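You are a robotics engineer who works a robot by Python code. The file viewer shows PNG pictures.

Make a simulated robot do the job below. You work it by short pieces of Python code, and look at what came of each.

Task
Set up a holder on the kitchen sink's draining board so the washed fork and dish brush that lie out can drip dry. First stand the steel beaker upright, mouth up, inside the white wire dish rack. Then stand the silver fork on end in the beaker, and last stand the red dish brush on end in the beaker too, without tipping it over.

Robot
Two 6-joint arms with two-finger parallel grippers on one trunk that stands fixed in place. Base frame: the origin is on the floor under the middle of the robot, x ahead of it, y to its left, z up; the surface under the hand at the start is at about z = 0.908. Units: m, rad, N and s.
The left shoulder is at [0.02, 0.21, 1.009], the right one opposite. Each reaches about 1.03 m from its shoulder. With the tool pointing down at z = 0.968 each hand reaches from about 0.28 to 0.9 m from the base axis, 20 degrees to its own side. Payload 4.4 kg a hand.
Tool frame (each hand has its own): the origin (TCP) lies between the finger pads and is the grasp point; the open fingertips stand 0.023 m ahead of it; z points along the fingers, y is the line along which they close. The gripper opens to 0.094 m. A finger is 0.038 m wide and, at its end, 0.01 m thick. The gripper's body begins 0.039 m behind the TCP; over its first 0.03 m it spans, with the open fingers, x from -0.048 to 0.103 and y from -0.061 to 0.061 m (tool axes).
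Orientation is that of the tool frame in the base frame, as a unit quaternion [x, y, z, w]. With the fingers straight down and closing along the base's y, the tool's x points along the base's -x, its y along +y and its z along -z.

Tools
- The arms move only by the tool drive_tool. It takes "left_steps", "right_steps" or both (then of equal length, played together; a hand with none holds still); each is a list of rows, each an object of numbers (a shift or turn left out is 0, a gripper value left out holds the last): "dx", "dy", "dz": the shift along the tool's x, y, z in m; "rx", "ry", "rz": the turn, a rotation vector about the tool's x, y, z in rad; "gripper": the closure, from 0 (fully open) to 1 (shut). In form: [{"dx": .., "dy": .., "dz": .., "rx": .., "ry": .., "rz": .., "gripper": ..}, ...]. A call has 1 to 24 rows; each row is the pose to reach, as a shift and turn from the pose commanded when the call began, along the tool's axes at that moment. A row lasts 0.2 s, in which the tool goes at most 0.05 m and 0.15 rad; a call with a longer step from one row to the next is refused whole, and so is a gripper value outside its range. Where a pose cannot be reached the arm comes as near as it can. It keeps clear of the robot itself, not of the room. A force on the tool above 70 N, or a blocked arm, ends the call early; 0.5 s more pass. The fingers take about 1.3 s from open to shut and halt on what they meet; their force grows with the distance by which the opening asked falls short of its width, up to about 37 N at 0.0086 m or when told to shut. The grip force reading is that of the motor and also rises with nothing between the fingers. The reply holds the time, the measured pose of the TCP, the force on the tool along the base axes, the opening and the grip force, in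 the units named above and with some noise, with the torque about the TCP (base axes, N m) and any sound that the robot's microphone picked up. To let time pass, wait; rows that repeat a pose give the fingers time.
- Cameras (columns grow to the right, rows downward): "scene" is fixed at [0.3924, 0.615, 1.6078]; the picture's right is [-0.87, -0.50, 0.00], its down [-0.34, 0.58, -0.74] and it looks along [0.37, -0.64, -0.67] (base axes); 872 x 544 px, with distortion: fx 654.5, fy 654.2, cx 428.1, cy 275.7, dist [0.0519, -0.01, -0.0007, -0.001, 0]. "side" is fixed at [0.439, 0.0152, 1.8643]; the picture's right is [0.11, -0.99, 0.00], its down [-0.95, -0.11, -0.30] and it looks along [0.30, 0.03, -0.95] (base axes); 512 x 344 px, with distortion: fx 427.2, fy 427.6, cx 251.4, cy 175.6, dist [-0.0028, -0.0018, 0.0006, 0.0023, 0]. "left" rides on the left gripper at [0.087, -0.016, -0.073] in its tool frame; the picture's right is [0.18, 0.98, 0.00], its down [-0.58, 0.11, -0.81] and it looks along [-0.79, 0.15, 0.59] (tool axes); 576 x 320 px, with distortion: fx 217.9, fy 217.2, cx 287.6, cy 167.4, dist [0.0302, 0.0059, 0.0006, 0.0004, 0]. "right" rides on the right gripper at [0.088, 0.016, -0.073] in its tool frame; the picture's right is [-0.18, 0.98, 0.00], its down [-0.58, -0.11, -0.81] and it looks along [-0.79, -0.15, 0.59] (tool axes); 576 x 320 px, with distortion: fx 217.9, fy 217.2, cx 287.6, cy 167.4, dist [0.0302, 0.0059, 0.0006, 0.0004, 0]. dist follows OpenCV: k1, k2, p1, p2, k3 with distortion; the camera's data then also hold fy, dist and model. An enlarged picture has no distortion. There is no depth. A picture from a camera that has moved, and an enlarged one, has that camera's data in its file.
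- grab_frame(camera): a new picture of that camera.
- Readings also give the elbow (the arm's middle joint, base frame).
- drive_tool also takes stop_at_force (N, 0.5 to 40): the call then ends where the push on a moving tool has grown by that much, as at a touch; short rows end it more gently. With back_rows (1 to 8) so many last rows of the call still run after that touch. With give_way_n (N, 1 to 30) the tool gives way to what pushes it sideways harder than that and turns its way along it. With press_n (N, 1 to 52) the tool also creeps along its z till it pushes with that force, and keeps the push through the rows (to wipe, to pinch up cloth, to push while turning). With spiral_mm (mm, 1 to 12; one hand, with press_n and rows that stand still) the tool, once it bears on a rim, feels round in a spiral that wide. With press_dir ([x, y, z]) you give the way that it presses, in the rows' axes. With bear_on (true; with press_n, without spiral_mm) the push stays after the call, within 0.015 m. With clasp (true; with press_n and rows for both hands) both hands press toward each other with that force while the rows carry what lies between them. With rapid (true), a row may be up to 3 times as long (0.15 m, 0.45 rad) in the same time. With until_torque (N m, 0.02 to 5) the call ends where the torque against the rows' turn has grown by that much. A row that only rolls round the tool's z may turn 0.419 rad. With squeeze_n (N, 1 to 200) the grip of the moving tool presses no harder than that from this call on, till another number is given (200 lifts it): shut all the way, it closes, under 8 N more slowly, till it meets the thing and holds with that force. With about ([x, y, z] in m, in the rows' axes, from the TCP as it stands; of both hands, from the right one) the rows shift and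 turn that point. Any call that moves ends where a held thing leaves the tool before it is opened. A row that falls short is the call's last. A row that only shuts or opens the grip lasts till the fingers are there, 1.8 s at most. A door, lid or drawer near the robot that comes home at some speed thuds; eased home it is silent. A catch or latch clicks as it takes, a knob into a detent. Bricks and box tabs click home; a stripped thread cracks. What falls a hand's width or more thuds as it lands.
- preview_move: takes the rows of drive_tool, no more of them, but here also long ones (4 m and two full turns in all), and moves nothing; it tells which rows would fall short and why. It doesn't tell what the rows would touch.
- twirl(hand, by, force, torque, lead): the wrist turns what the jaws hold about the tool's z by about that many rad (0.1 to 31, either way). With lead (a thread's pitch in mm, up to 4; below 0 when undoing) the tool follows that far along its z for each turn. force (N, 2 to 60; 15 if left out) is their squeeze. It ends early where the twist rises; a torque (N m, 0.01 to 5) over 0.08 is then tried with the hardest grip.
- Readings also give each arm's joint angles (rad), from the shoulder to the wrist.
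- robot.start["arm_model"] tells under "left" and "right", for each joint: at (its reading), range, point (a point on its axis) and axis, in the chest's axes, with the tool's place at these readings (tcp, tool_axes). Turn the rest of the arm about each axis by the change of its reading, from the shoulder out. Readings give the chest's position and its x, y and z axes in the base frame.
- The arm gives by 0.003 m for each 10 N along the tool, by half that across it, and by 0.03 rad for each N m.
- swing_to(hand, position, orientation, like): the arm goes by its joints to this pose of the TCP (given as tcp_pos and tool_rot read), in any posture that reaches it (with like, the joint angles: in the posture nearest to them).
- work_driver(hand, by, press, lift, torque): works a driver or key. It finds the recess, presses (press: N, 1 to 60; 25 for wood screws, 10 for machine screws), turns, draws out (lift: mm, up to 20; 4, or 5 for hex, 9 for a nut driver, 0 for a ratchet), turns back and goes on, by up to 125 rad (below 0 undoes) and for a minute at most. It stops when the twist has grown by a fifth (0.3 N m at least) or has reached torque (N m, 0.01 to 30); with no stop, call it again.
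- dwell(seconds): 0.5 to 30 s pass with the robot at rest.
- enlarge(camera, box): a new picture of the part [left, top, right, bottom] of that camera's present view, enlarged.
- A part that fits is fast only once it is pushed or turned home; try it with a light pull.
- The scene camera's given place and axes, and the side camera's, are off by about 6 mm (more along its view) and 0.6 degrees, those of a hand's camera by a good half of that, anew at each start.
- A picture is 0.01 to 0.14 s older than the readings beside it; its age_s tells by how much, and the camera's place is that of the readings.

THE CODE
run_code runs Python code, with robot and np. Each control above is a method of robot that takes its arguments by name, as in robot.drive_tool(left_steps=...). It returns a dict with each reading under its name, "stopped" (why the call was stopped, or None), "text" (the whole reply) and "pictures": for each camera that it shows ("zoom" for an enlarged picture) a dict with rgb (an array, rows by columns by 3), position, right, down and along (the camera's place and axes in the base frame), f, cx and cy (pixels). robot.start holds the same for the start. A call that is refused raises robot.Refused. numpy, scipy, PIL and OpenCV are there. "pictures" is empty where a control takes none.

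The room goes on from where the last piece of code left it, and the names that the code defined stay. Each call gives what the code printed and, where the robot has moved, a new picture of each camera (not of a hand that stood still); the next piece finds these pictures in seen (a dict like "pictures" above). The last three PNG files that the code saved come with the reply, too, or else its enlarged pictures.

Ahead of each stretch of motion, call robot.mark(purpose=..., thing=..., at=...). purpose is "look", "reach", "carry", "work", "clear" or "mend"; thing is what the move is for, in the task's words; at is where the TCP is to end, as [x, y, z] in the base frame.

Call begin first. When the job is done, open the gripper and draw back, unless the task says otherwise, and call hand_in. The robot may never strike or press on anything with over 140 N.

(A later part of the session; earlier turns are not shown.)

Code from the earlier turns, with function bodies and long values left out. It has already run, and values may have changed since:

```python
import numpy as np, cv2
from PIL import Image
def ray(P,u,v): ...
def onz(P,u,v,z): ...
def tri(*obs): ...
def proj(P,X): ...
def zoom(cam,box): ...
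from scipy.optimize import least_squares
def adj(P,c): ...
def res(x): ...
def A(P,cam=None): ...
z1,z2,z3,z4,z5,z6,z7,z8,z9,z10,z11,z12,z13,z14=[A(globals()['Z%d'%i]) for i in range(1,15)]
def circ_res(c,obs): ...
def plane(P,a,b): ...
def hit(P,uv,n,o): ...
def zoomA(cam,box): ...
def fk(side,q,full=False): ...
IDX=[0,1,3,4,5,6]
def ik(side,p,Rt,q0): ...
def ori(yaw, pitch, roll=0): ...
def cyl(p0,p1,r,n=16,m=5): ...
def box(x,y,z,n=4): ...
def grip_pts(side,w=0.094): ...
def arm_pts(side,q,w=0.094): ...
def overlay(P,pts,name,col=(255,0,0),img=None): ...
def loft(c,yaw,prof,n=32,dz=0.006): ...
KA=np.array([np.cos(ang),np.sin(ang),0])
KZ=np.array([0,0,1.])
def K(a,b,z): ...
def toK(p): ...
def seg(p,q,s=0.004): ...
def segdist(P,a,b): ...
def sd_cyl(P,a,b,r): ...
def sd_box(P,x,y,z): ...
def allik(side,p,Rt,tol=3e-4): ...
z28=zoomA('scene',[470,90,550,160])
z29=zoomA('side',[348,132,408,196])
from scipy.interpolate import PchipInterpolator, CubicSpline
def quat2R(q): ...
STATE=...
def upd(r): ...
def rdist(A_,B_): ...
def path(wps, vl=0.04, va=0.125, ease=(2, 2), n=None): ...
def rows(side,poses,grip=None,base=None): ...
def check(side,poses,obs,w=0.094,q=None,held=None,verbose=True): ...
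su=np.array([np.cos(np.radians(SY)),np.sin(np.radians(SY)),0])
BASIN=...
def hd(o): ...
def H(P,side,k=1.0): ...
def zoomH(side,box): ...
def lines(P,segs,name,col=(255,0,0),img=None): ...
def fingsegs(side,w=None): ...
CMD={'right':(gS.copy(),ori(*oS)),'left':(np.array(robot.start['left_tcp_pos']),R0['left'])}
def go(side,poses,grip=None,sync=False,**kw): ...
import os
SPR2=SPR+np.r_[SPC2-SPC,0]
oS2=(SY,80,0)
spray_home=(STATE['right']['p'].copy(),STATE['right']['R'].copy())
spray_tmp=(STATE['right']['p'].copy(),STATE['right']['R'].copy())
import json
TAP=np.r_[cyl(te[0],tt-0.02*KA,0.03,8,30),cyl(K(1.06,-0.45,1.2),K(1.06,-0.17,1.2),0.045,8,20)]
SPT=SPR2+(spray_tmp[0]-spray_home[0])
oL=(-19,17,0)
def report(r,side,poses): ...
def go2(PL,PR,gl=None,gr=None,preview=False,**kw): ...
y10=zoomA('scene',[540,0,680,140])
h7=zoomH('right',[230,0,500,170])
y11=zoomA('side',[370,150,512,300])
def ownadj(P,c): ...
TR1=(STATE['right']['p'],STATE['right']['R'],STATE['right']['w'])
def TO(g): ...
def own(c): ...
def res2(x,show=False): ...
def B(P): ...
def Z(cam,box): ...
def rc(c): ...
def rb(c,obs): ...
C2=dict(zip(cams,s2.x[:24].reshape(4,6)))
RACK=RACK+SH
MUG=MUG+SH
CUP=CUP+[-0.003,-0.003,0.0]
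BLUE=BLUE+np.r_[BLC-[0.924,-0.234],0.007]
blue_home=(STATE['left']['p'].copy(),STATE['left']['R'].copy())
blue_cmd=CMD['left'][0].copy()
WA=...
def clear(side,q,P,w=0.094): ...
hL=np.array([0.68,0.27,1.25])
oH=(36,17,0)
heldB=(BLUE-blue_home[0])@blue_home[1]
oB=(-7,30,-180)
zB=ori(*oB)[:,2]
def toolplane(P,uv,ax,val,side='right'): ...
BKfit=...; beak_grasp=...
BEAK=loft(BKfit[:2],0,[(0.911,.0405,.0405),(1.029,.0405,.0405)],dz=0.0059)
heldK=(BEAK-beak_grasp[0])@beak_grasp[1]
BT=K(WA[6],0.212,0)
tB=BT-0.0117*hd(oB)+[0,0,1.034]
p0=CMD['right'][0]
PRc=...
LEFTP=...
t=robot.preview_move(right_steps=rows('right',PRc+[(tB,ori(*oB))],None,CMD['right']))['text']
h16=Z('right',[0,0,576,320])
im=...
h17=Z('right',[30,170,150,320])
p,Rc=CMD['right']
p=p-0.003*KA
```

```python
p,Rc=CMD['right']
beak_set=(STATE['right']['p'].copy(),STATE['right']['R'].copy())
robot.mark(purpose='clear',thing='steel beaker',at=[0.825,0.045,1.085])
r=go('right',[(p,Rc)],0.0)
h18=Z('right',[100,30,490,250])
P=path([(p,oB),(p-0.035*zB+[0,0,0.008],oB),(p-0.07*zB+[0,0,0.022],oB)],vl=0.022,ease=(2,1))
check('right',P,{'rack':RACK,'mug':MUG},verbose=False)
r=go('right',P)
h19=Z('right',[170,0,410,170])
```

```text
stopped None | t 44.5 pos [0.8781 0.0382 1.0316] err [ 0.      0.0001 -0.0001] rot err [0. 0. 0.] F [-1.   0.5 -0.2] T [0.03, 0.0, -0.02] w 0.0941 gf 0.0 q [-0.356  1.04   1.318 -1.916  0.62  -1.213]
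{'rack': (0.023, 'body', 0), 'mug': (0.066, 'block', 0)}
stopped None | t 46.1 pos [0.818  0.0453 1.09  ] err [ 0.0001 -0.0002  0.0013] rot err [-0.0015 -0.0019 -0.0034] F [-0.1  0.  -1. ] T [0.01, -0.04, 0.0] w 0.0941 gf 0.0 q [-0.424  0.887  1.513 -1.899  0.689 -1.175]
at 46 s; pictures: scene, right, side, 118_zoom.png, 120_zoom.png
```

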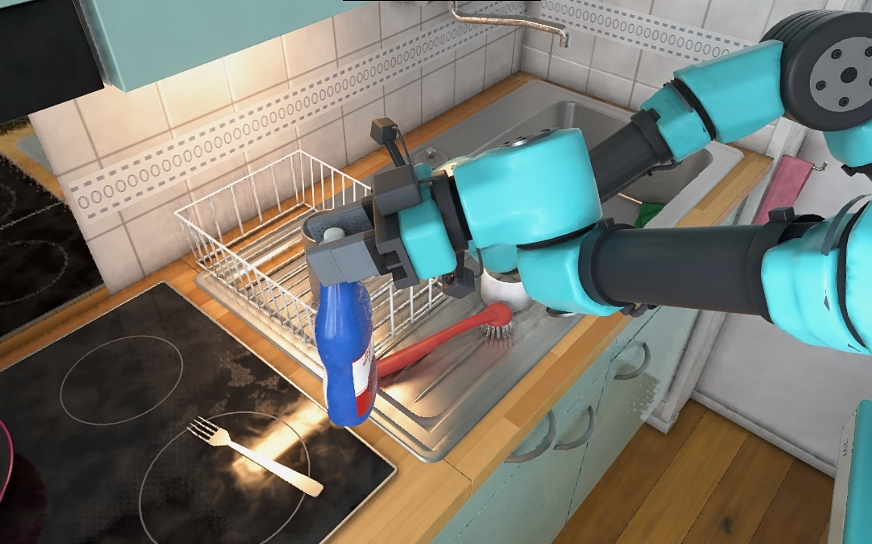

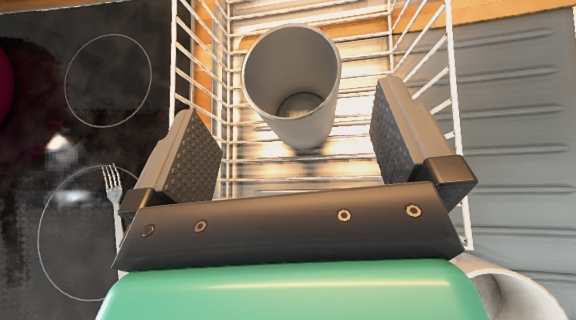

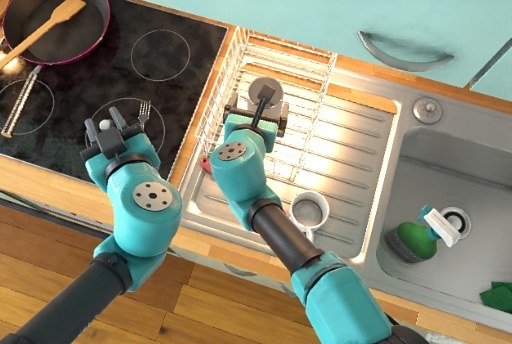

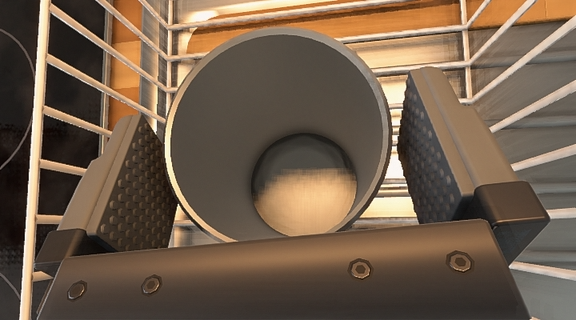

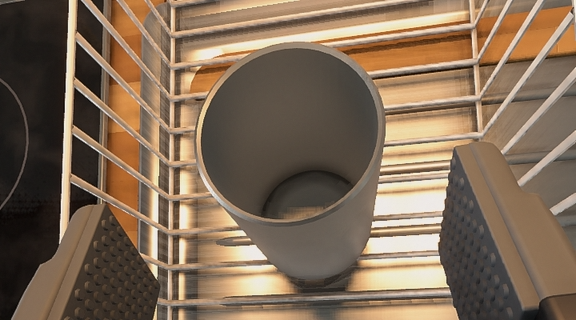

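```python
ro3=[(h19,196,150),(h19,208,98),(h19,245,57),(h19,298,42),(h19,352,60),(h19,384,115),(h19,374,165),(h19,330,212),(h19,280,225),(h19,225,205)]
ro4=[(h18,165,142),(h18,185,82),(h18,230,41),(h18,285,28),(h18,347,51),(h18,384,100),(h18,391,148),(h18,374,196),(h18,185,212)]
f=least_squares(rb,[0.89,0.037,1.034,0.04],args=(ro3+ro4,),diff_step=1e-4);print('rim',f.x,np.abs(f.fun).max(),toK(f.x[:3]))
BR=f.x.copy()
BEAK=loft(BR[:2],0,[(0.918,.0405,.0405),(1.036,.0405,.0405)],dz=0.0059)
h7b=B(h7);y11b=B(y11)
zt=1.178+(spray_tmp[0][2]-spray_home[0][2])
a_,b_=onz(h7b,91,236,zt),onz(h7b,215,282,zt-0.0035);print(a_,b_,np.degrees(np.arctan2(*(a_-b_)[1::-1])),tri((h7b,91,236),(y11b,324,143)))
dd=(a_-b_)[:2]/np.linalg.norm((a_-b_)[:2]);print('axis',a_[:2]-0.041*dd,'released at',spray_tmp[0])
wR2=np.r_[spray_tmp[0][:2],1.055]-0.006*su
p0=CMD['right'][0]
PRd=path([(p0,oB),(np.array([0.765,-0.06,1.13]),(-10,46,-180)),(np.array([0.69,-0.24,1.13]),(-3,64,-160)),(np.array([0.652,-0.345,1.10]),(25,74,-90)),(wR2,oS2)],vl=0.038,va=0.135);print(len(PRd))
qsR=check('right',PRd,{'rack':RACK,'cup':CUP,'mug':MUG,'beak':BEAK,'tap':TAP,'spray':SPT})
```

```text
rim [0.886  0.036  1.041  0.0377] 0.0014675441504142551 [0.8614 0.2105 1.041 ]
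[ 0.6681 -0.3286  1.0098] [ 0.6254 -0.3788  1.0063] 49.586390968704336 (array([ 0.669 , -0.328 ,  1.0098]), [0.001, 0.001])
axis [ 0.6416 -0.3598] released at [ 0.6472 -0.36    0.9712]
26
0 [0.813 0.036 1.094] [-0.42  0.86  1.53 -1.84  0.68 -1.22] err 0.0000 dq 0.06
1 [0.803 0.016 1.105] [-0.42  0.82  1.56 -1.73  0.67 -1.31] err 0.0000 dq 0.12
2 [ 0.787 -0.014  1.12 ] [-0.42  0.75  1.59 -1.55  0.67 -1.46] err 0.0000 dq 0.17
3 [ 0.772 -0.046  1.129] [-0.41  0.69  1.62 -1.4   0.66 -1.6 ] err 0.0000 dq 0.16
4 [ 0.756 -0.079  1.13 ] [-0.38  0.64  1.66 -1.27  0.66 -1.72] err 0.0000 dq 0.13
5 [ 0.742 -0.113  1.13 ] [-0.35  0.59  1.69 -1.15  0.65 -1.82] err 0.0000 dq 0.12
6 [ 0.727 -0.147  1.13 ] [-0.32  0.55  1.71 -1.03  0.65 -1.92] err 0.0000 dq 0.12
7 [ 0.713 -0.181  1.13 ] [-0.28  0.5   1.72 -0.91  0.66 -2.01] err 0.0000 dq 0.12
8 [ 0.7   -0.215  1.13 ] [-0.24  0.47  1.72 -0.79  0.68 -2.09] err 0.0000 dq 0.12
9 [ 0.687 -0.249  1.13 ] [-0.2   0.44  1.71 -0.66  0.72 -2.15] err 0.0000 dq 0.13
10 [ 0.676 -0.277  1.126] [-0.15  0.42  1.69 -0.55  0.75 -2.16] err 0.0000 dq 0.11
11 [ 0.669 -0.298  1.122] [-0.12  0.41  1.67 -0.47  0.77 -2.14] err 0.0000 dq 0.08
12 [ 0.663 -0.315  1.116] [-0.08  0.41  1.65 -0.4   0.8  -2.1 ] err 0.0000 dq 0.07
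13 [ 0.658 -0.329  1.11 ] [-0.05  0.41  1.64 -0.35  0.83 -2.04] err 0.0000 dq 0.06
14 [ 0.654 -0.339  1.105] [-0.03  0.42  1.63 -0.32  0.85 -1.96] err 0.0000 dq 0.08
15 [ 0.652 -0.345  1.1  ] [-0.02  0.42  1.62 -0.3   0.87 -1.86] err 0.0000 dq 0.10
16 [ 0.65  -0.349  1.095] [-0.01  0.43  1.61 -0.28  0.89 -1.75] err 0.0000 dq 0.11
17 [ 0.649 -0.353  1.09 ] [ 0.    0.44  1.6  -0.27  0.91 -1.63] err 0.0000 dq 0.11
18 [ 0.647 -0.356  1.085] [ 0.01  0.44  1.6  -0.27  0.92 -1.51] err 0.0000 dq 0.12
19 [ 0.646 -0.358  1.08 ] [ 0.02  0.45  1.59 -0.26  0.94 -1.39] err 0.0000 dq 0.12
20 [ 0.645 -0.36   1.075] [ 0.02  0.46  1.59 -0.26  0.95 -1.27] err 0.0000 dq 0.12
21 [ 0.644 -0.362  1.07 ] [ 0.03  0.47  1.59 -0.26  0.95 -1.14] err 0.0000 dq 0.13
22 [ 0.644 -0.363  1.065] [ 0.03  0.47  1.59 -0.26  0.96 -1.01] err 0.0000 dq 0.13
23 [ 0.643 -0.364  1.06 ] [ 0.04  0.48  1.59 -0.26  0.96 -0.88] err 0.0000 dq 0.13
24 [ 0.643 -0.364  1.057] [ 0.04  0.48  1.59 -0.26  0.95 -0.8 ] err 0.0000 dq 0.09
25 [ 0.643 -0.364  1.055] [ 0.04  0.48  1.59 -0.26  0.95 -0.76] err 0.0000 dq 0.04
{'rack': (0.063, 'body', 0), 'cup': (0.081, 'cam', 3), 'mug': (0.116, 'block', 0), 'beak': (0.045, 'fing', 0), 'tap': (0.076, 'cam', 14), 'spray': (0.041, 'fing', 22)}
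at 46 s; pictures: none, as the robot has not moved
```

```python
BR=np.array([0.8895,0.0366,1.035]);BEAK=loft(BR[:2],0,[(0.918,.0405,.0405),(1.036,.0405,.0405)],dz=0.0059)
SAX=np.array([0.6416,-0.3598])
wR2=np.r_[SAX,1.05]-0.008*su
PRd=path([(p0,oB),(np.array([0.765,-0.06,1.13]),(-8,46,-178)),(np.array([0.69,-0.24,1.13]),(2,64,-150)),(np.array([0.652,-0.345,1.10]),(25,74,-85)),(wR2,oS2)],vl=0.042,va=0.142,ease=(1,2));print(len(PRd))
eL=blue_cmd+[-0.002,0,0.018]
WL=[(hL,oH),(np.array([0.69,0.10,1.265]),(22,17,0)),(np.array([0.755,-0.115,1.26]),(3,17,0)),(blue_cmd+[-0.062,0.015,0.082],(-14,17,0)),(eL,oL)]
PLc=path(WL,vl=0.04,ease=(2,3));print(len(PLc))
PLc2=[CMD['left']]*(24-len(PLc))+PLc
qsR=check('right',PRd,{'rack':RACK,'cup':CUP,'mug':MUG,'beak':BEAK,'tap':TAP,'spray':SPT},verbose=False)
qsL=check('left',PLc2,{'rack':RACK,'cup':CUP,'mug':MUG,'beak':BEAK},0.03,held=heldB[::3],verbose=False)
print([clear('right',qr,np.concatenate(list(arm_pts('left',ql,0.03).values())+[heldB@P_[1].T+P_[0]]))[0] for qr,ql,P_ in zip(qsR+[qsR[-1]]*3,qsL,PLc2)])
if len(PRd)<=24:
    t=go2(PLc2,PRd,preview=True)
```

```text
23
19
{'rack': (0.066, 'fing', 0), 'cup': (0.081, 'cam', 3), 'mug': (0.119, 'block', 0), 'beak': (0.049, 'fing', 0), 'tap': (0.079, 'cam', 12), 'spray': (0.035, 'fing', 22)}
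{'rack': (0.126, 'body', 23), 'cup': (0.047, 'body', 16), 'mug': (0.117, 'block', 22), 'beak': (0.179, 'body', 23), 'held-rack': (0.032, '', 15), 'held-cup': (0.081, '', 15), 'held-mug': (0.067, '', 14), 'held-beak': (0.113, '', 13)}
[0.075, 0.089, 0.098, 0.117, 0.144, 0.165, 0.179, 0.179, 0.181, 0.18, 0.176, 0.167, 0.154, 0.135, 0.11, 0.087, 0.068, 0.058, 0.061, 0.063, 0.075, 0.088, 0.097, 0.093]
every row is in reach
at 46 s; pictures: scene, side
```

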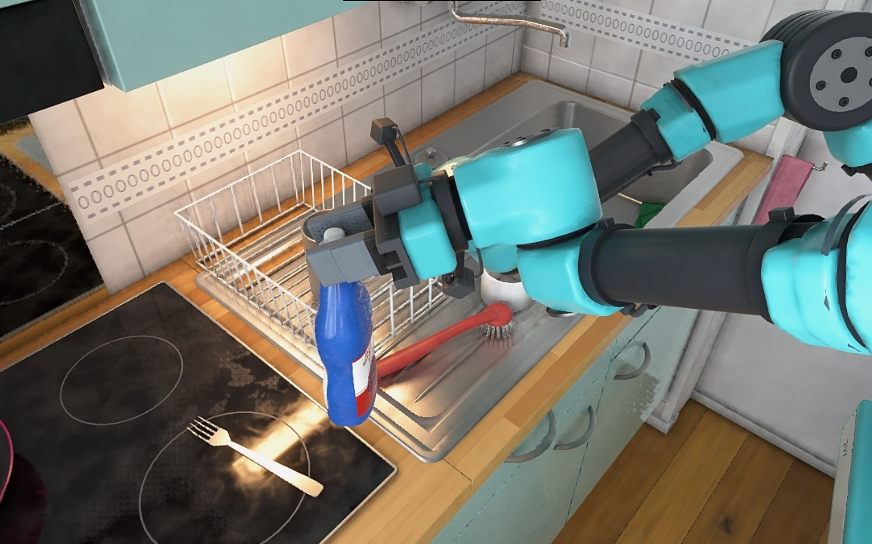

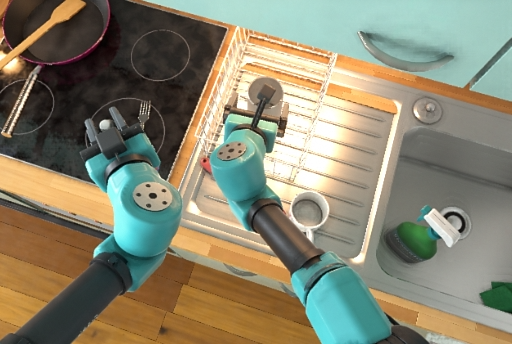

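```python
robot.mark(purpose='carry',thing='washing-up bottle, back to its place',at=[float(x) for x in blue_cmd])
r=go2(PLc2,PRd,None,[0.0]*8+[0.33]*16)
h20=Z('left',[190,50,390,200])
if not r['stopped']:
    off=STATE['left']['p']-CMD['left'][0]
    tgt=np.r_[blue_home[0][:2]-off[:2]*0.5,CMD['left'][0][2]]
    r=go('left',[(tgt+[0,0,-0.0035*i],ori(*oL)) for i in range(1,9)],stop_at_force=4.5)
    print(blue_home[0])
```

```text
stopped None t 51.4
left pos [ 0.9178 -0.2357  1.1365] err [ 0.0023  0.0003 -0.0005] rot err [ 0.0054 -0.0012  0.0033] F [-0.6 -0.3 -5.9] T [0.01, 0.07, 0.0] w 0.0299 gf 36.9 q [-0.552  1.391  0.49  -1.271  0.337  1.028]
right pos [ 0.6339 -0.365   1.0507] err [-0.0023  0.0007  0.0007] rot err [-0.0039  0.0018 -0.0004] F [ 0.3 -0.5  0.1] T [0.0, 0.0, -0.03] w 0.0629 gf 0.1 q [ 0.04   0.466  1.632 -0.271  0.935 -0.749]
stopped stopped in row 8 (left hand): the force on the tool changed by as much as was asked; the commanded pose now lies on the row's line, as far along as the tool got | t 53.5 pos [ 0.9173 -0.2347  1.1188] err [0.0023 0.0016 0.0098] rot err [ 0.0042 -0.001   0.0049] F [ 0.2 -0.3 -3.6] T [0.01, 0.01, 0.0] w 0.0299 gf 37.3 q [-0.52   1.351  0.628 -1.569  0.293  1.33 ]
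  > stopped in row 8 (left hand): the force on the tool changed by as much as was asked; the commanded pose now lies on the row's line, as far along as the tool got
[ 0.9161 -0.2361  1.1189]
at 53 s; pictures: scene, right, left, side, 125_zoom.png
```

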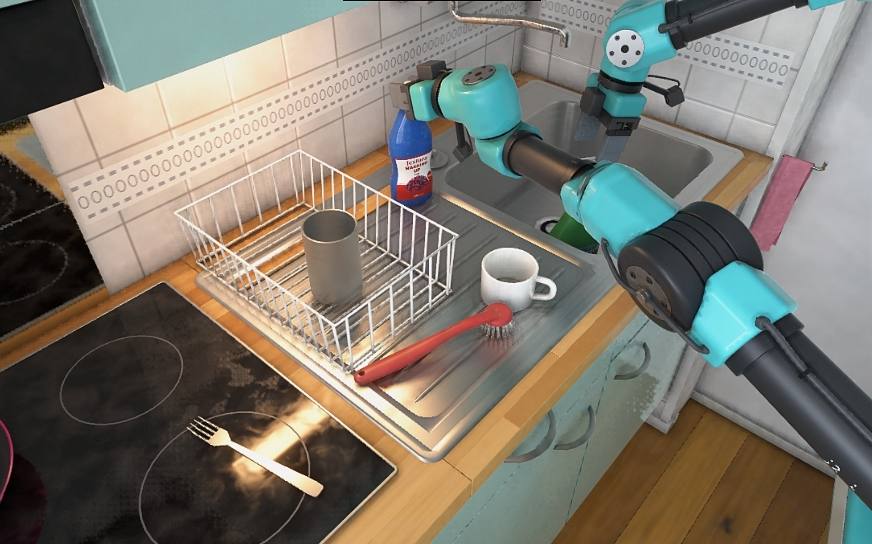

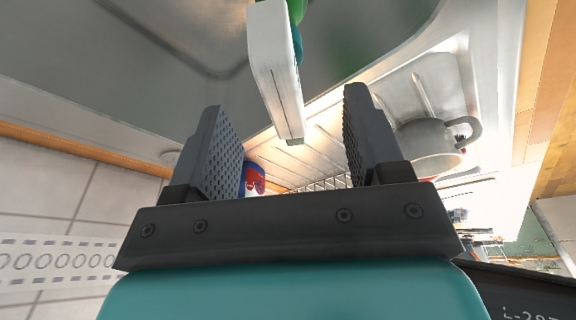

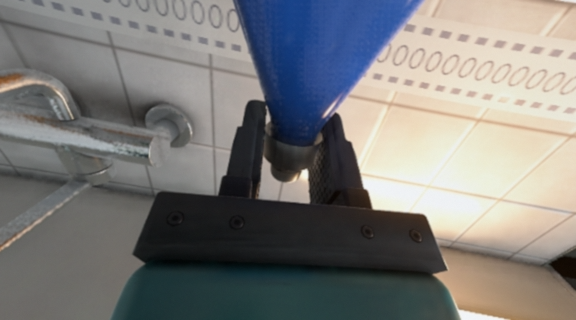

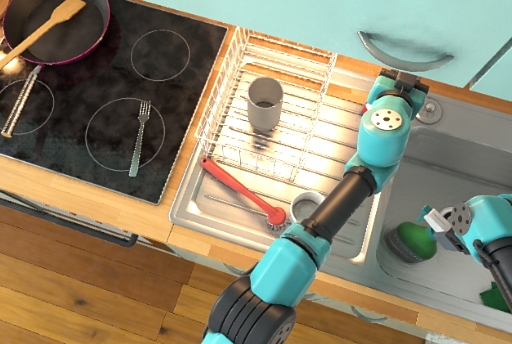

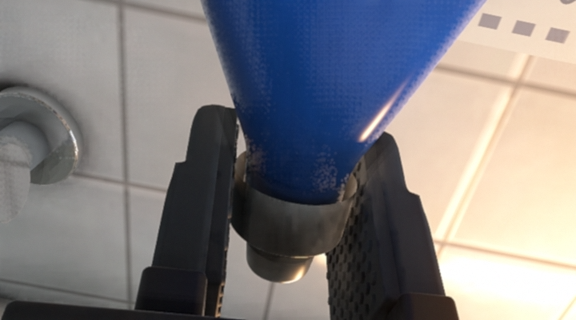

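```python
h21=Z('right',[190,0,390,160])
c=np.r_[SAX,0]
print('seam now',[toolplane(h21,uv,2,0.05) for uv in[(270,150)]])
lines(h21,[(a_,b_),(c+KZ*0.9,c+KZ*1.0)]+fingsegs('right'),'o1.png')
z5b,z8b,z13b=B(z5),B(z8),B(z13)
for n,ob in dict(end=[(z5b,757,455),(z8b,213,299),(z13b,317,107)],neck=[(z5b,303,211),(z8b,247,113),(h17,232,176)],tr=[(z5b,153,80),(z8b,272,38),(h17,227,79)],tl=[(z5b,101,133),(z8b,245,37),(h17,202,84)]).items():print(n,tri(*ob))
print('wide',onz(z5b,730,400,0.917),onz(z5b,680,455,0.917),onz(z8b,203,283,0.917),onz(z8b,229,285,0.917))
print('spray home seam',tri((B(z28),329,133),(B(z29),194,78)))
BEAKRIM=np.r_[BEAK,cyl(np.r_[BR[:2],1.034],np.r_[BR[:2],1.035],0.0405,90,2)]
for yaw in(-60,-50,-40,-30,10,20):
  for pitch in(7,13):
    o=(yaw,pitch,180);p=np.r_[BR[:2],1.092]+(0.036+0.055*np.tan(np.radians(pitch))-0.0205)*hd(o)
    q,e=ik('left',p,ori(*o),[-0.1,1.0,0,1.2,2.0 if yaw<0 else -2.0,0.7,0.9 if yaw<0 else -1.0])
    print(yaw,pitch,np.round(q[IDX],2),round(e,4),clear('left',q,RACK,0.04),clear('left',q,BEAKRIM,0.04),clear('left',q,SPR2,0.04))
```

```text
seam now [array([ 0.0103, -0.0009,  0.05  ])]
end (array([0.7057, 0.3262, 0.9178]), [0.0007, 0.0005, 0.0011])
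neck (array([0.8417, 0.3285, 0.9169]), [0.0016, 0.0017, 0.0032])
tr (array([0.899 , 0.3202, 0.9213]), [0.0015, 0.0017, 0.0032])
tl (array([0.8989, 0.3391, 0.9209]), [0.0015, 0.0013, 0.0026])
wide [0.7196 0.3181 0.917 ] [0.721  0.3354 0.917 ] [0.7161 0.3357 0.917 ] [0.7166 0.3179 0.917 ]
spray home seam (array([ 0.7293, -0.1503,  1.1784]), [0.0005, 0.0005])
-60 7 [-0.13  1.1   0.65  1.17  0.86  1.51] 0.0 (0.039, 'wrist') (0.015, 'body') (0.176, 'body')
-60 13 [-0.16  1.11  0.6   0.99  0.85  1.66] 0.0 (0.058, 'wrist') (0.022, 'body') (0.172, 'body')
-50 7 [-0.14  1.05  0.79  1.27  0.65  1.41] 0.0 (0.037, 'wrist') (0.015, 'body') (0.17, 'body')
-50 13 [-0.17  1.05  0.74  1.05  0.62  1.62] 0.0 (0.057, 'wrist') (0.022, 'body') (0.168, 'body')
-40 7 [-0.15  1.01  0.88  1.44  0.46  1.26] 0.0 (0.034, 'wrist') (0.015, 'body') (0.167, 'body')
-40 13 [-0.19  1.01  0.84  1.11  0.41  1.59] 0.0 (0.057, 'wrist') (0.022, 'body') (0.166, 'body')
-30 7 [-0.15  0.99  0.95  1.79  0.3   0.94] 0.0 (0.03, 'wrist') (0.015, 'body') (0.16, 'body')
-30 13 [-0.21  0.99  0.9   1.21  0.21  1.53] 0.0 (0.057, 'wrist') (0.022, 'body') (0.16, 'body')
10 7 [-0.23  1.01  1.28 -2.5   0.77 -0.81] 0.0 (-0.025, 'block') (0.015, 'body') (0.075, 'wrist')
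10 13 [-0.24  1.01  1.25 -2.34  0.69 -0.94] 0.0 (-0.009, 'block') (0.022, 'body') (0.079, 'wrist')
20 7 [-0.27  1.05  1.24 -2.3   0.93 -0.92] 0.0 (-0.024, 'block') (0.015, 'body') (0.053, 'wrist')
20 13 [-0.28  1.05  1.21 -2.16  0.85 -1.03] 0.0 (-0.007, 'block') (0.022, 'body') (0.063, 'wrist')
at 53 s; pictures: o1.png
```

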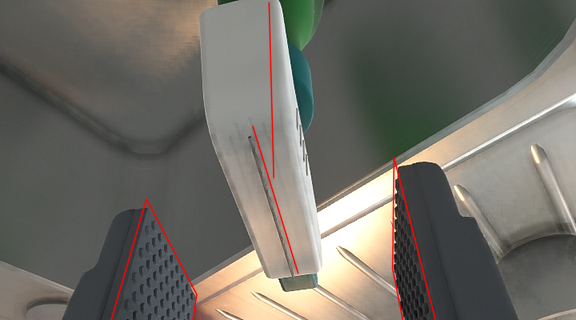

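```python
FE=np.array([0.7057,0.3265,0]);FT=np.array([0.899,0.3297,0]);fu=(FT-FE)/np.linalg.norm(FT-FE);FY=np.degrees(np.arctan2(fu[1],fu[0]))
gF=FE+0.024*fu+[0,0,0.9135+0.023];oF=(FY,90,0);preF=gF+[0,0,0.045]
zL=ori(*oL)[:,2];p0=STATE['left']['p'].copy()
CMD['left']=(p0,STATE['left']['R'].copy());CMD['right']=(STATE['right']['p'].copy(),STATE['right']['R'].copy())
PLd=path([(p0,oL),(p0-0.06*zL+[0,0,0.01],oL),(np.array([0.77,-0.06,1.18]),(-10,40,0)),(np.array([0.725,0.19,1.13]),(-2,74,0)),(preF+[0,-0.005,0.05],(FY,89,0)),(preF,oF)],vl=0.04,va=0.13,ease=(2,2));print(len(PLd))
check('left',PLd,{'rack':RACK,'cup':CUP,'mug':MUG,'beak':BEAK,'blue':BLUE},0.05,verbose=False)
gT=np.r_[SAX,0.9712]+0.001*su
PRe=path([(CMD['right'][0],oS2),(gT+[0,0,0.02]-0.001*su,oS2),(gT,oS2)],vl=0.018,ease=(2,3))
PRe2=[CMD['right']]*(len(PLd)-len(PRe))+PRe
t=go2(PLd,PRe2,preview=True)
if 'every row is in reach' in t and len(PLd)<=24:
    robot.mark(purpose='clear',thing='washing-up bottle',at=[float(x) for x in p0-0.06*zL])
    r=go('left',[CMD['left']]*2,[0.6,0.42])
    h22=Z('left',[190,50,390,200])
```

```text
21
{'rack': (0.081, 'fing', 15), 'cup': (0.094, 'body', 6), 'mug': (0.097, 'block', 0), 'beak': (0.141, 'fing', 7), 'blue': (0.009, 'fing', 0)}
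every row is in reach
stopped None | t 54.4 pos [ 0.9172 -0.2346  1.1187] err [-0.0001  0.0001 -0.0001] rot err [-0.0014 -0.0014  0.0018] F [ 0.5  0.3 -0.9] T [0.01, -0.01, 0.04] w 0.0539 gf 0.1 q [-0.52   1.349  0.63  -1.578  0.291  1.339]
at 54 s; pictures: scene, left, side, 131_zoom.png
```

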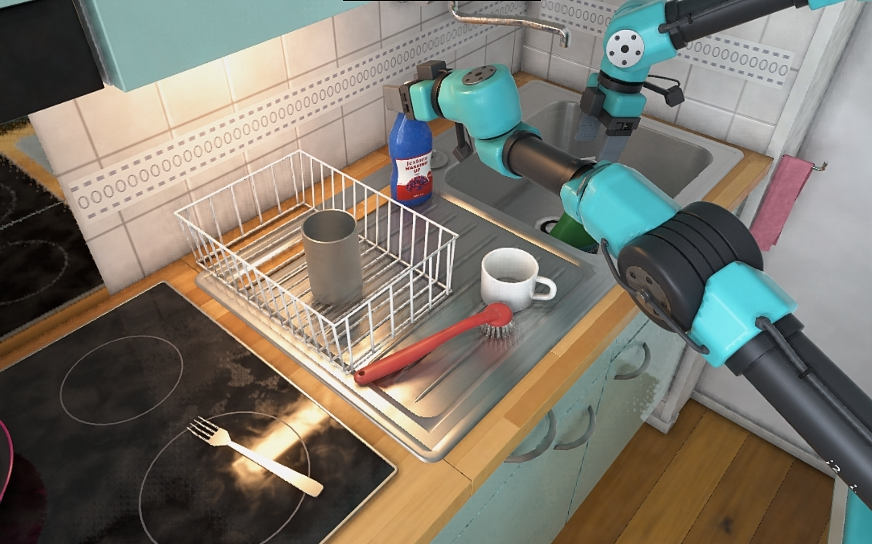

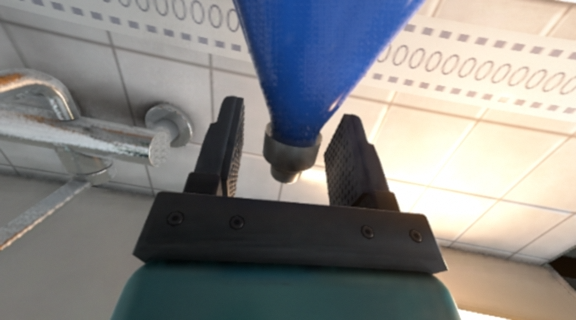

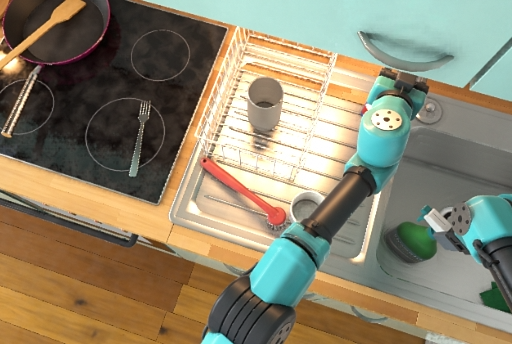

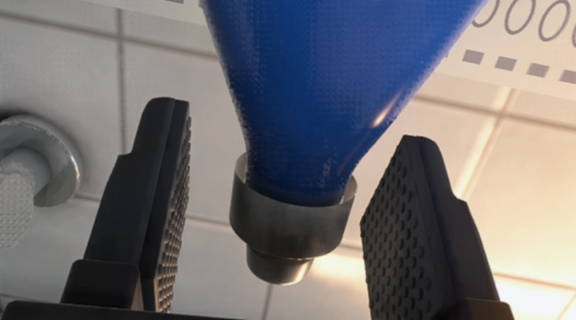

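```python
robot.mark(purpose='reach',thing='silver fork (left hand); spray bottle to put back (right hand)',at=[float(x) for x in gF])
r=go2(PLd,PRe2,[0.42]*4+[0.55]*(len(PLd)-4),[0.33]*(len(PLd)-2)+[0.45,0.52])
h23=Z('right',[190,0,390,210])
h24=Z('left',[180,0,400,200])
```

```text
stopped None t 59.1
left pos [0.7306 0.3279 0.9805] err [ 0.0009  0.001  -0.001 ] rot err [ 0.     -0.002   0.0014] F [-0.4  0.  -0.1] T [0.0, 0.01, -0.02] w 0.0424 gf 0.0 q [-0.007  0.771  1.323 -0.398  1.084  0.22 ]
right pos [ 0.6429 -0.359   0.9719] err [0.0006 0.0001 0.0007] rot err [-0.0033 -0.0001  0.0013] F [-0.2 -0.2 -1.4] T [0.0, -0.02, -0.01] w 0.0453 gf 0.1 q [ 0.077  0.559  1.698 -0.305  0.773 -0.73 ]
at 59 s; pictures: scene, right, left, side, 134_zoom.png, 135_zoom.png
```

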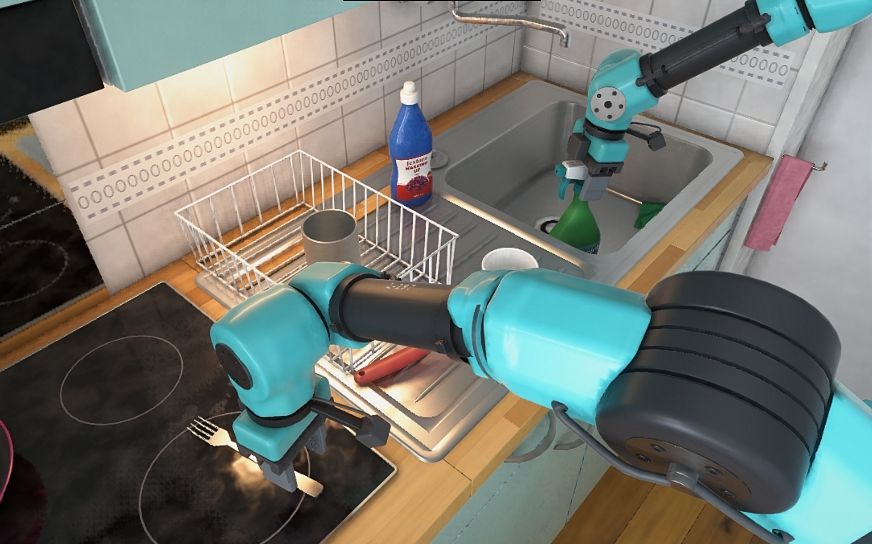

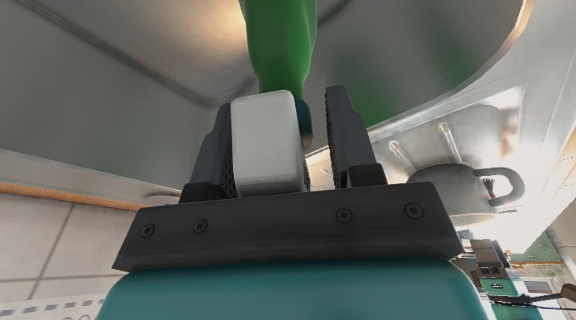

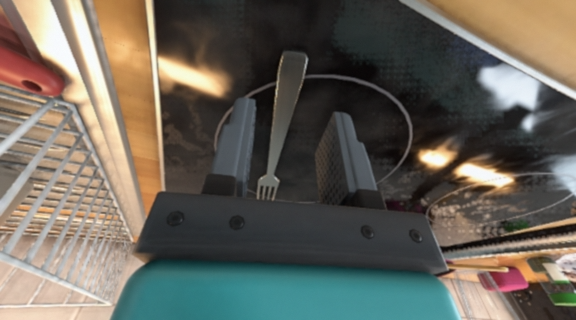

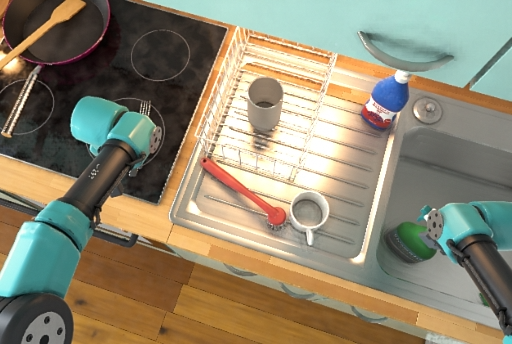

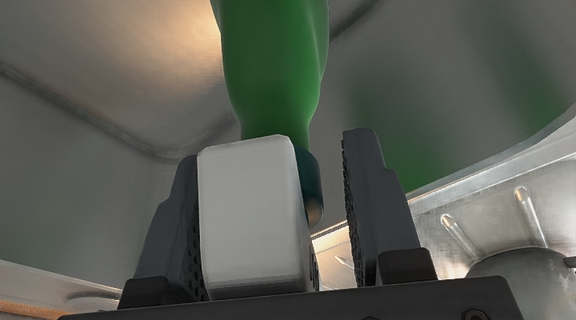

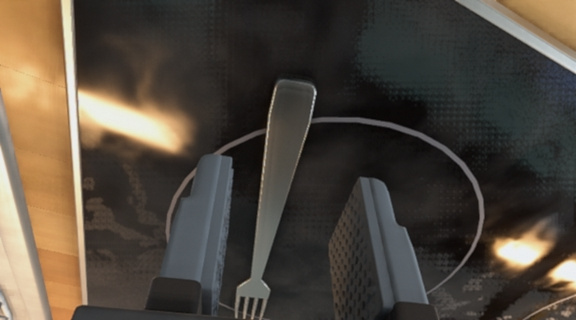

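```python
robot.mark(purpose='carry',thing='spray bottle, back to its place',at=[0.7026,-0.18,1.14])
r=go('right',[CMD['right']],1.0)
ok=0.031<STATE['right']['w']<0.035 and abs(STATE['right']['f']).max()<4
p0=CMD['right'][0]
if ok:
    r=go('right',path([(p0,oS2),(p0+[0,0,0.016],oS2)],vl=0.010,ease=(1,0)))
    ok=STATE['right']['f'][2]<-5.5 and not r['stopped']
    h25=Z('right',[190,0,390,210])
hS=np.array([0.7022,-0.1805,1.1395])
if ok:
    p1=CMD['right'][0]
    P6=path([(p1,oS2),(np.r_[p0[:2],1.08],oS2),(np.r_[p0[:2]+[0.005,0.017],1.148],oS2),(hS+[-0.02,-0.058,0.03],oS2),(hS+[0,0,0.018],oS2)],vl=0.028,ease=(2,3))
    held=(SPR2+[-0.001,-0.002,0.005]-hS)@ori(*oS2)
    check('right',P6,{'basin':BASIN+[0,-0.004,0.005],'cup':CUP,'tap':TAP,'mug':MUG},0.033,held=held,verbose=False)
    r=go('right',P6)
    h26=Z('right',[190,0,390,210])
```

```text
stopped None | t 59.8 pos [ 0.6432 -0.3591  0.9718] err [ 0.0009 -0.      0.0006] rot err [-0.0033 -0.0001  0.0013] F [-0.2 -0.4  1.1] T [0.0, -0.01, 0.0] w 0.0328 gf 37.3 q [ 0.077  0.56   1.696 -0.304  0.773 -0.73 ]
stopped None | t 60.8 pos [ 0.6417 -0.3584  0.9899] err [-0.0006  0.0007  0.0027] rot err [-0.0023  0.0025  0.0016] F [ 0.   0.  -7.5] T [-0.04, 0.0, 0.02] w 0.0328 gf 36.7 q [ 0.066  0.541  1.681 -0.295  0.808 -0.731]
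{'basin': (0.095, 'fing', 0), 'cup': (0.018, 'wrist', 13), 'tap': (0.101, 'wrist', 0), 'mug': (0.152, 'fing', 14), 'held-basin': (0.02, '', 8), 'held-cup': (0.147, '', 10), 'held-tap': (0.152, '', 4), 'held-mug': (0.03, '', 14)}
stopped None | t 64.3 pos [ 0.7021 -0.1798  1.1574] err [-0.0001  0.0007 -0.0001] rot err [-0.0023  0.0025  0.0016] F [ 0.   0.2 -8.4] T [0.01, -0.03, -0.01] w 0.0324 gf 37.3 q [-0.279  0.6    1.293 -0.262  1.208 -0.492]
at 64 s; pictures: scene, right, side, 139_zoom.png, 141_zoom.png
```

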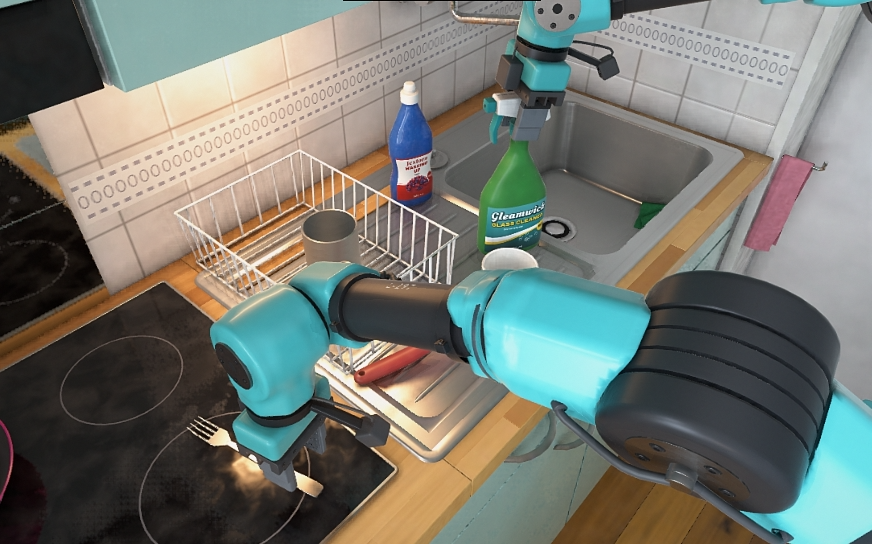

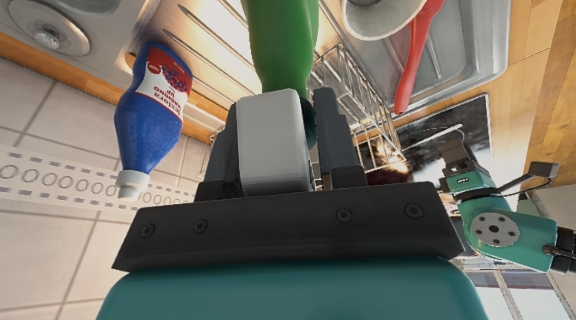

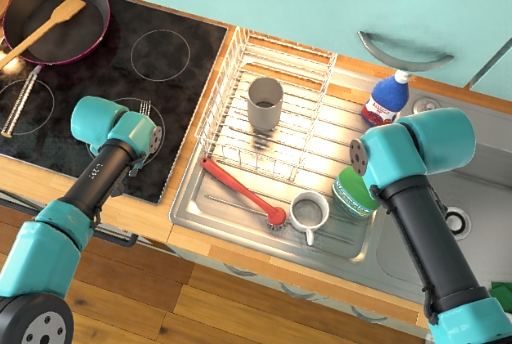

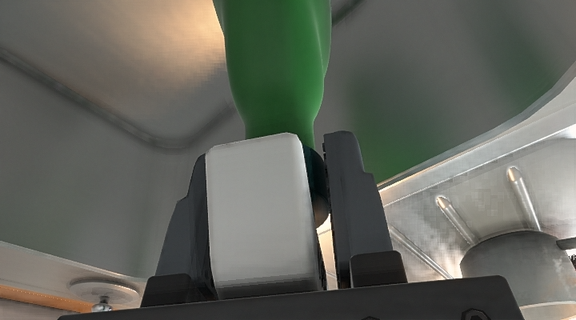

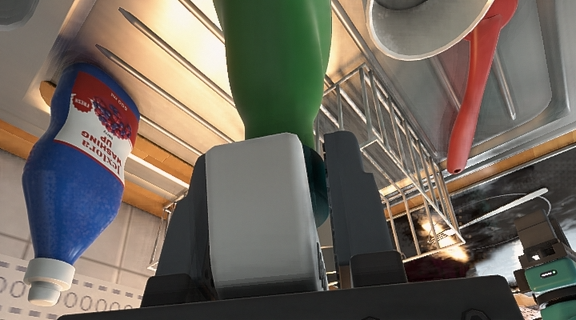

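```python
p,Rc=CMD['right']
r=go('right',[(p+[0,0,-0.0035*i],Rc) for i in range(1,9)],stop_at_force=6.5)
if r['stopped'] and abs(STATE['right']['p'][2]-1.139)<0.004:
    robot.mark(purpose='clear',thing='spray bottle',at=[0.63,-0.22,1.16])
    r=go('right',[CMD['right']]*3,[0.6,0.5,0.35])
    y12=Z('scene',[440,85,600,285]);y13=Z('scene',[340,240,560,410]);y14=Z('side',[190,140,340,250])
```

```text
stopped stopped in row 8 (right hand): the force on the tool changed by as much as was asked; the commanded pose now lies on the row's line, as far along as the tool got | t 66.3 pos [ 0.7024 -0.1805  1.1411] err [0.0002 0.     0.0116] rot err [-0.0023  0.0025  0.0016] F [-0.5  0.2 -6.5] T [0.0, 0.06, 0.07] w 0.0324 gf 36.8 q [-0.269  0.609  1.323 -0.265  1.169 -0.49 ]
  > stopped in row 8 (right hand): the force on the tool changed by as much as was asked; the commanded pose now lies on the row's line, as far along as the tool got
stopped None | t 67.7 pos [ 0.7025 -0.1806  1.1412] err [ 0.0001 -0.0001  0.0001] rot err [0. 0. 0.] F [-0.4 -0.1 -0.4] T [0.02, -0.02, 0.01] w 0.0617 gf 0.1 q [-0.269  0.609  1.323 -0.264  1.169 -0.49 ]
at 68 s; pictures: scene, right, side, 145_zoom.png, 146_zoom.png, 147_zoom.png
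```

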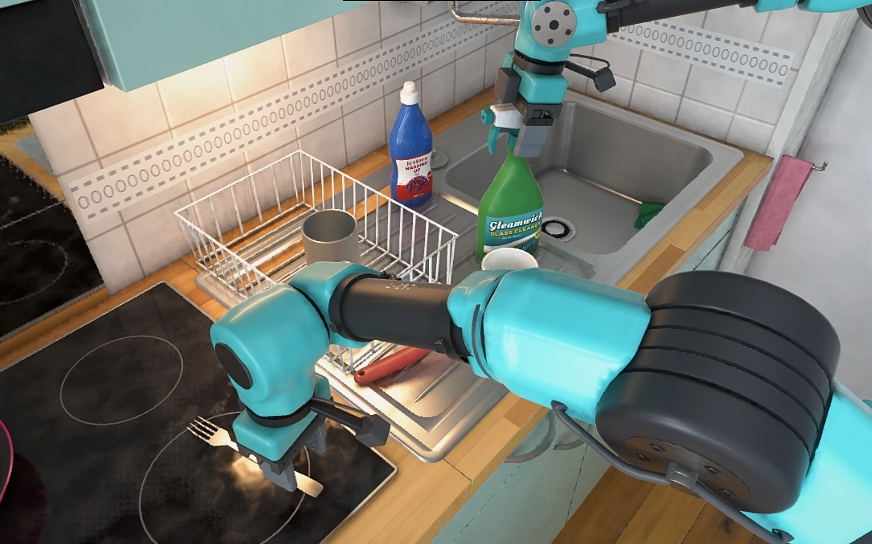

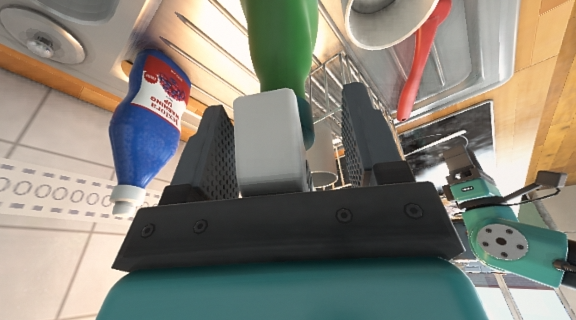

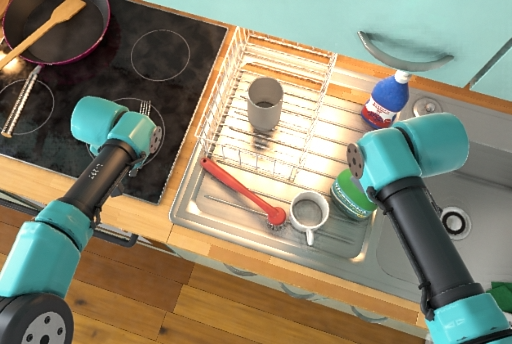

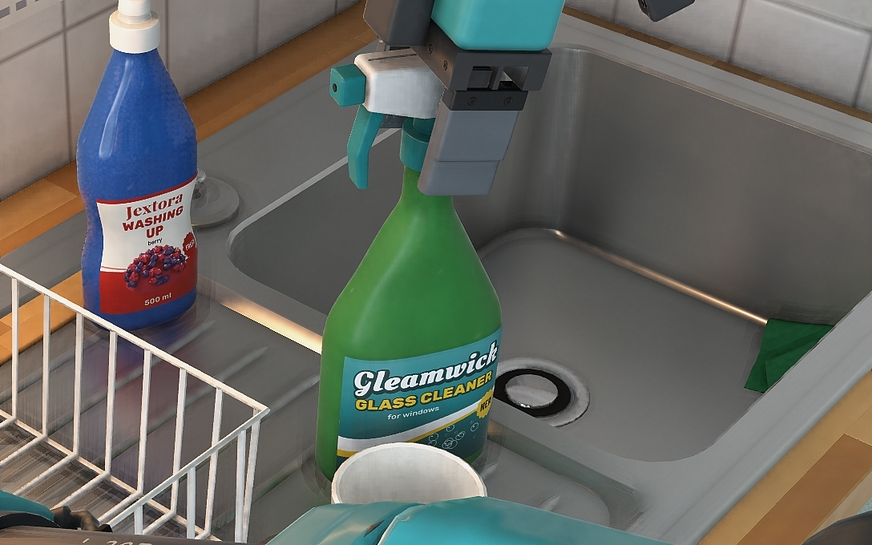

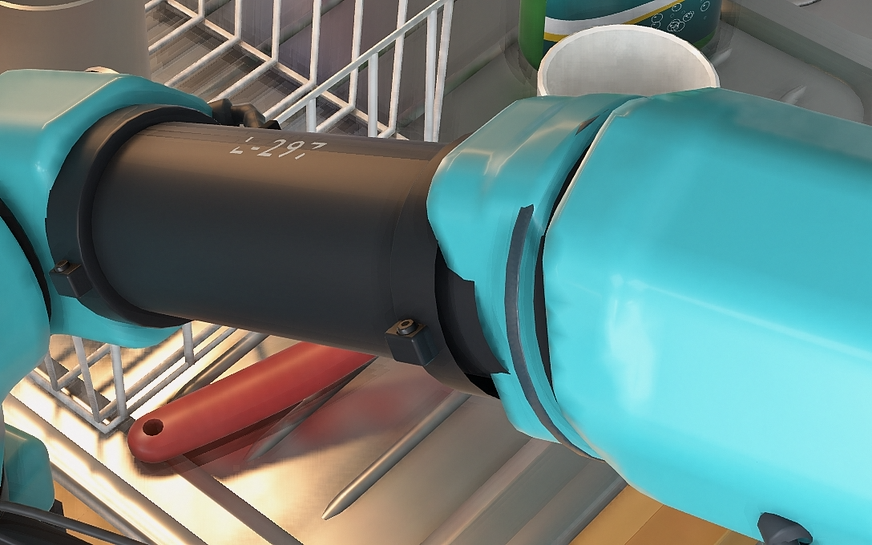

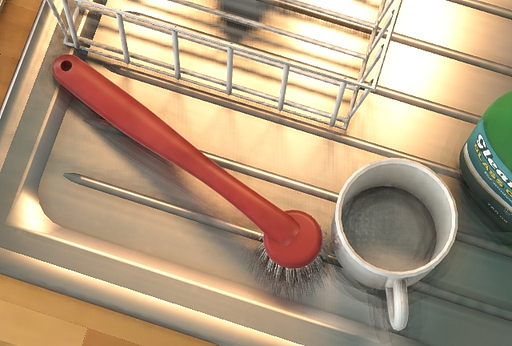

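```python
z6b,z7b=B(z6),B(z7)
scl=np.array([(131,445),(160,433),(200,414),(250,393),(300,371),(350,345),(400,316),(440,292),(480,272),(520,256),(560,243),(592,238)],float)
fs_=PchipInterpolator(scl[:,0],scl[:,1])
BC=[]
for uv in[(56,60),(75,77),(100,95),(125,113),(150,131),(175,149),(200,167),(225,186),(250,204),(272,221)]:
    best=min(((tri((z7b,*uv),(z6b,u,float(fs_(u))))) for u in np.arange(125,600,1.5)),key=lambda t:t[1][0]);BC.append(best[0])
BC=np.array(BC);sB=np.r_[0,np.cumsum(np.linalg.norm(np.diff(BC,axis=0),axis=1))]
for s_,p_ in zip(sB,BC):print(round(s_,3),p_,toK(p_))
hc=tri((z6b,592,238),(z7b,293,238),(B(z14),265,49));print('head top',hc,'dia',np.linalg.norm(onz(z7b,264,238,hc[0][2])-onz(z7b,322,238,hc[0][2])))
for a1,a2 in[((108,83),(90,106)),((160,123),(146,143)),((206,158),(194,176)),((238,182),(226,200))]:print('width',np.linalg.norm(onz(z7b,*a1,0.925)-onz(z7b,*a2,0.925)))
print('mug rim',tri((z6b,628,80),(z7b,396,217)),'r',np.linalg.norm(onz(z7b,335,217,0.975)-onz(z7b,457,217,0.975))/2)
print('az',np.degrees(np.arctan2(*(BC[0]-BC[-1])[1::-1])))
for uv in[(290,298),(256,275),(328,270)]:print('bristle',onz(z7b,*uv,0.906))
```

```text
0.0 [0.7644 0.1723 0.9196] [0.7152 0.32   0.9196]
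0.022 [0.7511 0.1557 0.9238] [0.7056 0.3011 0.9238]
0.046 [0.7389 0.1352 0.9246] [0.6976 0.2786 0.9246]
0.069 [0.7273 0.1152 0.9241] [0.6902 0.2566 0.9241]
0.093 [0.7148 0.0949 0.9268] [0.6819 0.2343 0.9268]
0.118 [0.7012 0.0747 0.9331] [0.6726 0.2119 0.9331]
0.143 [0.6878 0.055  0.9407] [0.6633 0.1898 0.9407]
0.167 [0.6746 0.0357 0.9456] [0.6542 0.1683 0.9456]
0.189 [0.6637 0.0168 0.9449] [0.6472 0.1476 0.9449]
0.208 [0.6534 0.0002 0.9433] [0.6405 0.1293 0.9433]
head top (array([ 0.6439, -0.0161,  0.9374]), [0.0002, 0.0004, 0.0002]) dia 0.04088494220412147
width 0.022017271783259268
width 0.01827800137694173
width 0.016069588651459344
width 0.01596900362445023
mug rim (array([ 0.659 , -0.0828,  0.974 ]), [0.0009, 0.0009]) r 0.04143557148188639
az 57.202534324660604
bristle [ 0.607  -0.0186  0.906 ]
bristle [0.621  0.0073 0.906 ]
bristle [ 0.6302 -0.0441  0.906 ]
at 68 s; pictures: none, as the robot has not moved
```

```python
def tp(P,uv,T,ax,val):
    o,d=ray(P,*uv);o=T[1].T@(o-T[0]);d=T[1].T@d;return o+d*(val-o[ax])/d[ax]
y10b=B(y10)
for uv in[(240,65),(305,42),(315,36),(325,85),(250,121),(350,58),(400,115)]:print('cam',uv,tp(y10b,uv,TR1,1,0.016),tp(y10b,uv,TR1,1,0.0))
z9b,z10b=B(z9),B(z10)
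n1,o1=plane(z9b,(250,185),(740,3)); n2,o2=plane(z10b,(0,65),(420,178))
for uv in[(250,185),(500,91),(740,3)]:print('door edge',toK(hit(z9b,uv,n2,o2)))
fs=sorted(f for f in os.listdir('pics') if f.endswith('left.json'))
for f_ in fs:
    J=json.load(open('pics/'+f_));print(f_,J['position'])
```

```text
cam (240, 65) [ 0.1156  0.016  -0.0738] [ 0.1107  0.     -0.0837]
cam (305, 42) [ 0.098   0.016  -0.0997] [ 0.0934  0.     -0.1092]
cam (315, 36) [ 0.0959  0.016  -0.1044] [ 0.0913  0.     -0.1137]
cam (325, 85) [ 0.0816  0.016  -0.0921] [ 0.0772  0.     -0.1017]
cam (250, 121) [ 0.0994  0.016  -0.0588] [ 0.0948  0.     -0.0689]
cam (350, 58) [ 0.0792  0.016  -0.1074] [ 0.0749  0.     -0.1167]
cam (400, 115) [ 0.0498  0.016  -0.104 ] [ 0.0459  0.     -0.1134]
door edge [0.7812 0.4637 1.3606]
door edge [0.7812 0.3392 1.3603]
door edge [0.7824 0.1836 1.3583]
000_left.json [0.4091, 0.1722, 1.2912]
001_left.json [0.4091, 0.1722, 1.2912]
033_left.json [0.4091, 0.1722, 1.2912]
040_left.json [0.4091, 0.1722, 1.2912]
045_left.json [0.4091, 0.1722, 1.2912]
047_left.json [0.4091, 0.1721, 1.2912]
052_left.json [0.4089, 0.1721, 1.2912]
054_left.json [0.409, 0.1722, 1.2912]
059_left.json [0.4092, 0.1722, 1.2911]
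064_left.json [0.409, 0.1722, 1.2912]
068_left.json [0.4092, 0.1721, 1.2912]
071_left.json [0.4091, 0.1721, 1.2912]
073_left.json [0.4091, 0.1721, 1.2912]
075_left.json [0.409, 0.1721, 1.2912]
078_left.json [0.7673, -0.197, 1.0595]
090_left.json [0.8223, -0.2209, 1.0574]
095_left.json [0.8198, -0.2213, 1.0778]
098_left.json [0.6155, 0.2001, 1.1894]
103_left.json [0.6155, 0.2001, 1.1895]
108_left.json [0.6155, 0.2001, 1.1895]
110_left.json [0.6155, 0.2001, 1.1895]
113_left.json [0.6155, 0.2001, 1.1895]
116_left.json [0.6154, 0.2001, 1.1895]
121_left.json [0.6154, 0.2001, 1.1895]
123_left.json [0.6154, 0.2001, 1.1895]
127_left.json [0.8228, -0.2204, 1.0563]
132_left.json [0.8227, -0.2203, 1.0561]
136_left.json [0.6446, 0.3097, 1.0529]
142_left.json [0.6447, 0.3095, 1.0529]
148_left.json [0.6445, 0.3095, 1.053]
at 68 s; pictures: none, as the robot has not moved
```

```python
def load(n,side):
    J=json.load(open('pics/%s_%s.json'%(n,side)));P={k:(np.array(v) if isinstance(v,list) else v) for k,v in J.items()}
    P['rgb']=np.array(Image.open('pics/%s_%s.png'%(n,side)).convert('RGB'));P['cam']=side
    return ownadj(P,C2[side]+own(side))
La,Lb,Lc=load('078','left'),load('095','left'),load('098','left')
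Image.fromarray(np.vstack([La['rgb'][160:],Lb['rgb'][160:]])).resize((1440,800),Image.LANCZOS).save('o1.png')
Image.fromarray(Lc['rgb'][:260,:300]).resize((1200,1040),Image.LANCZOS).save('o2.png')
```

```text
at 68 s; pictures: o1.png, o2.png
```

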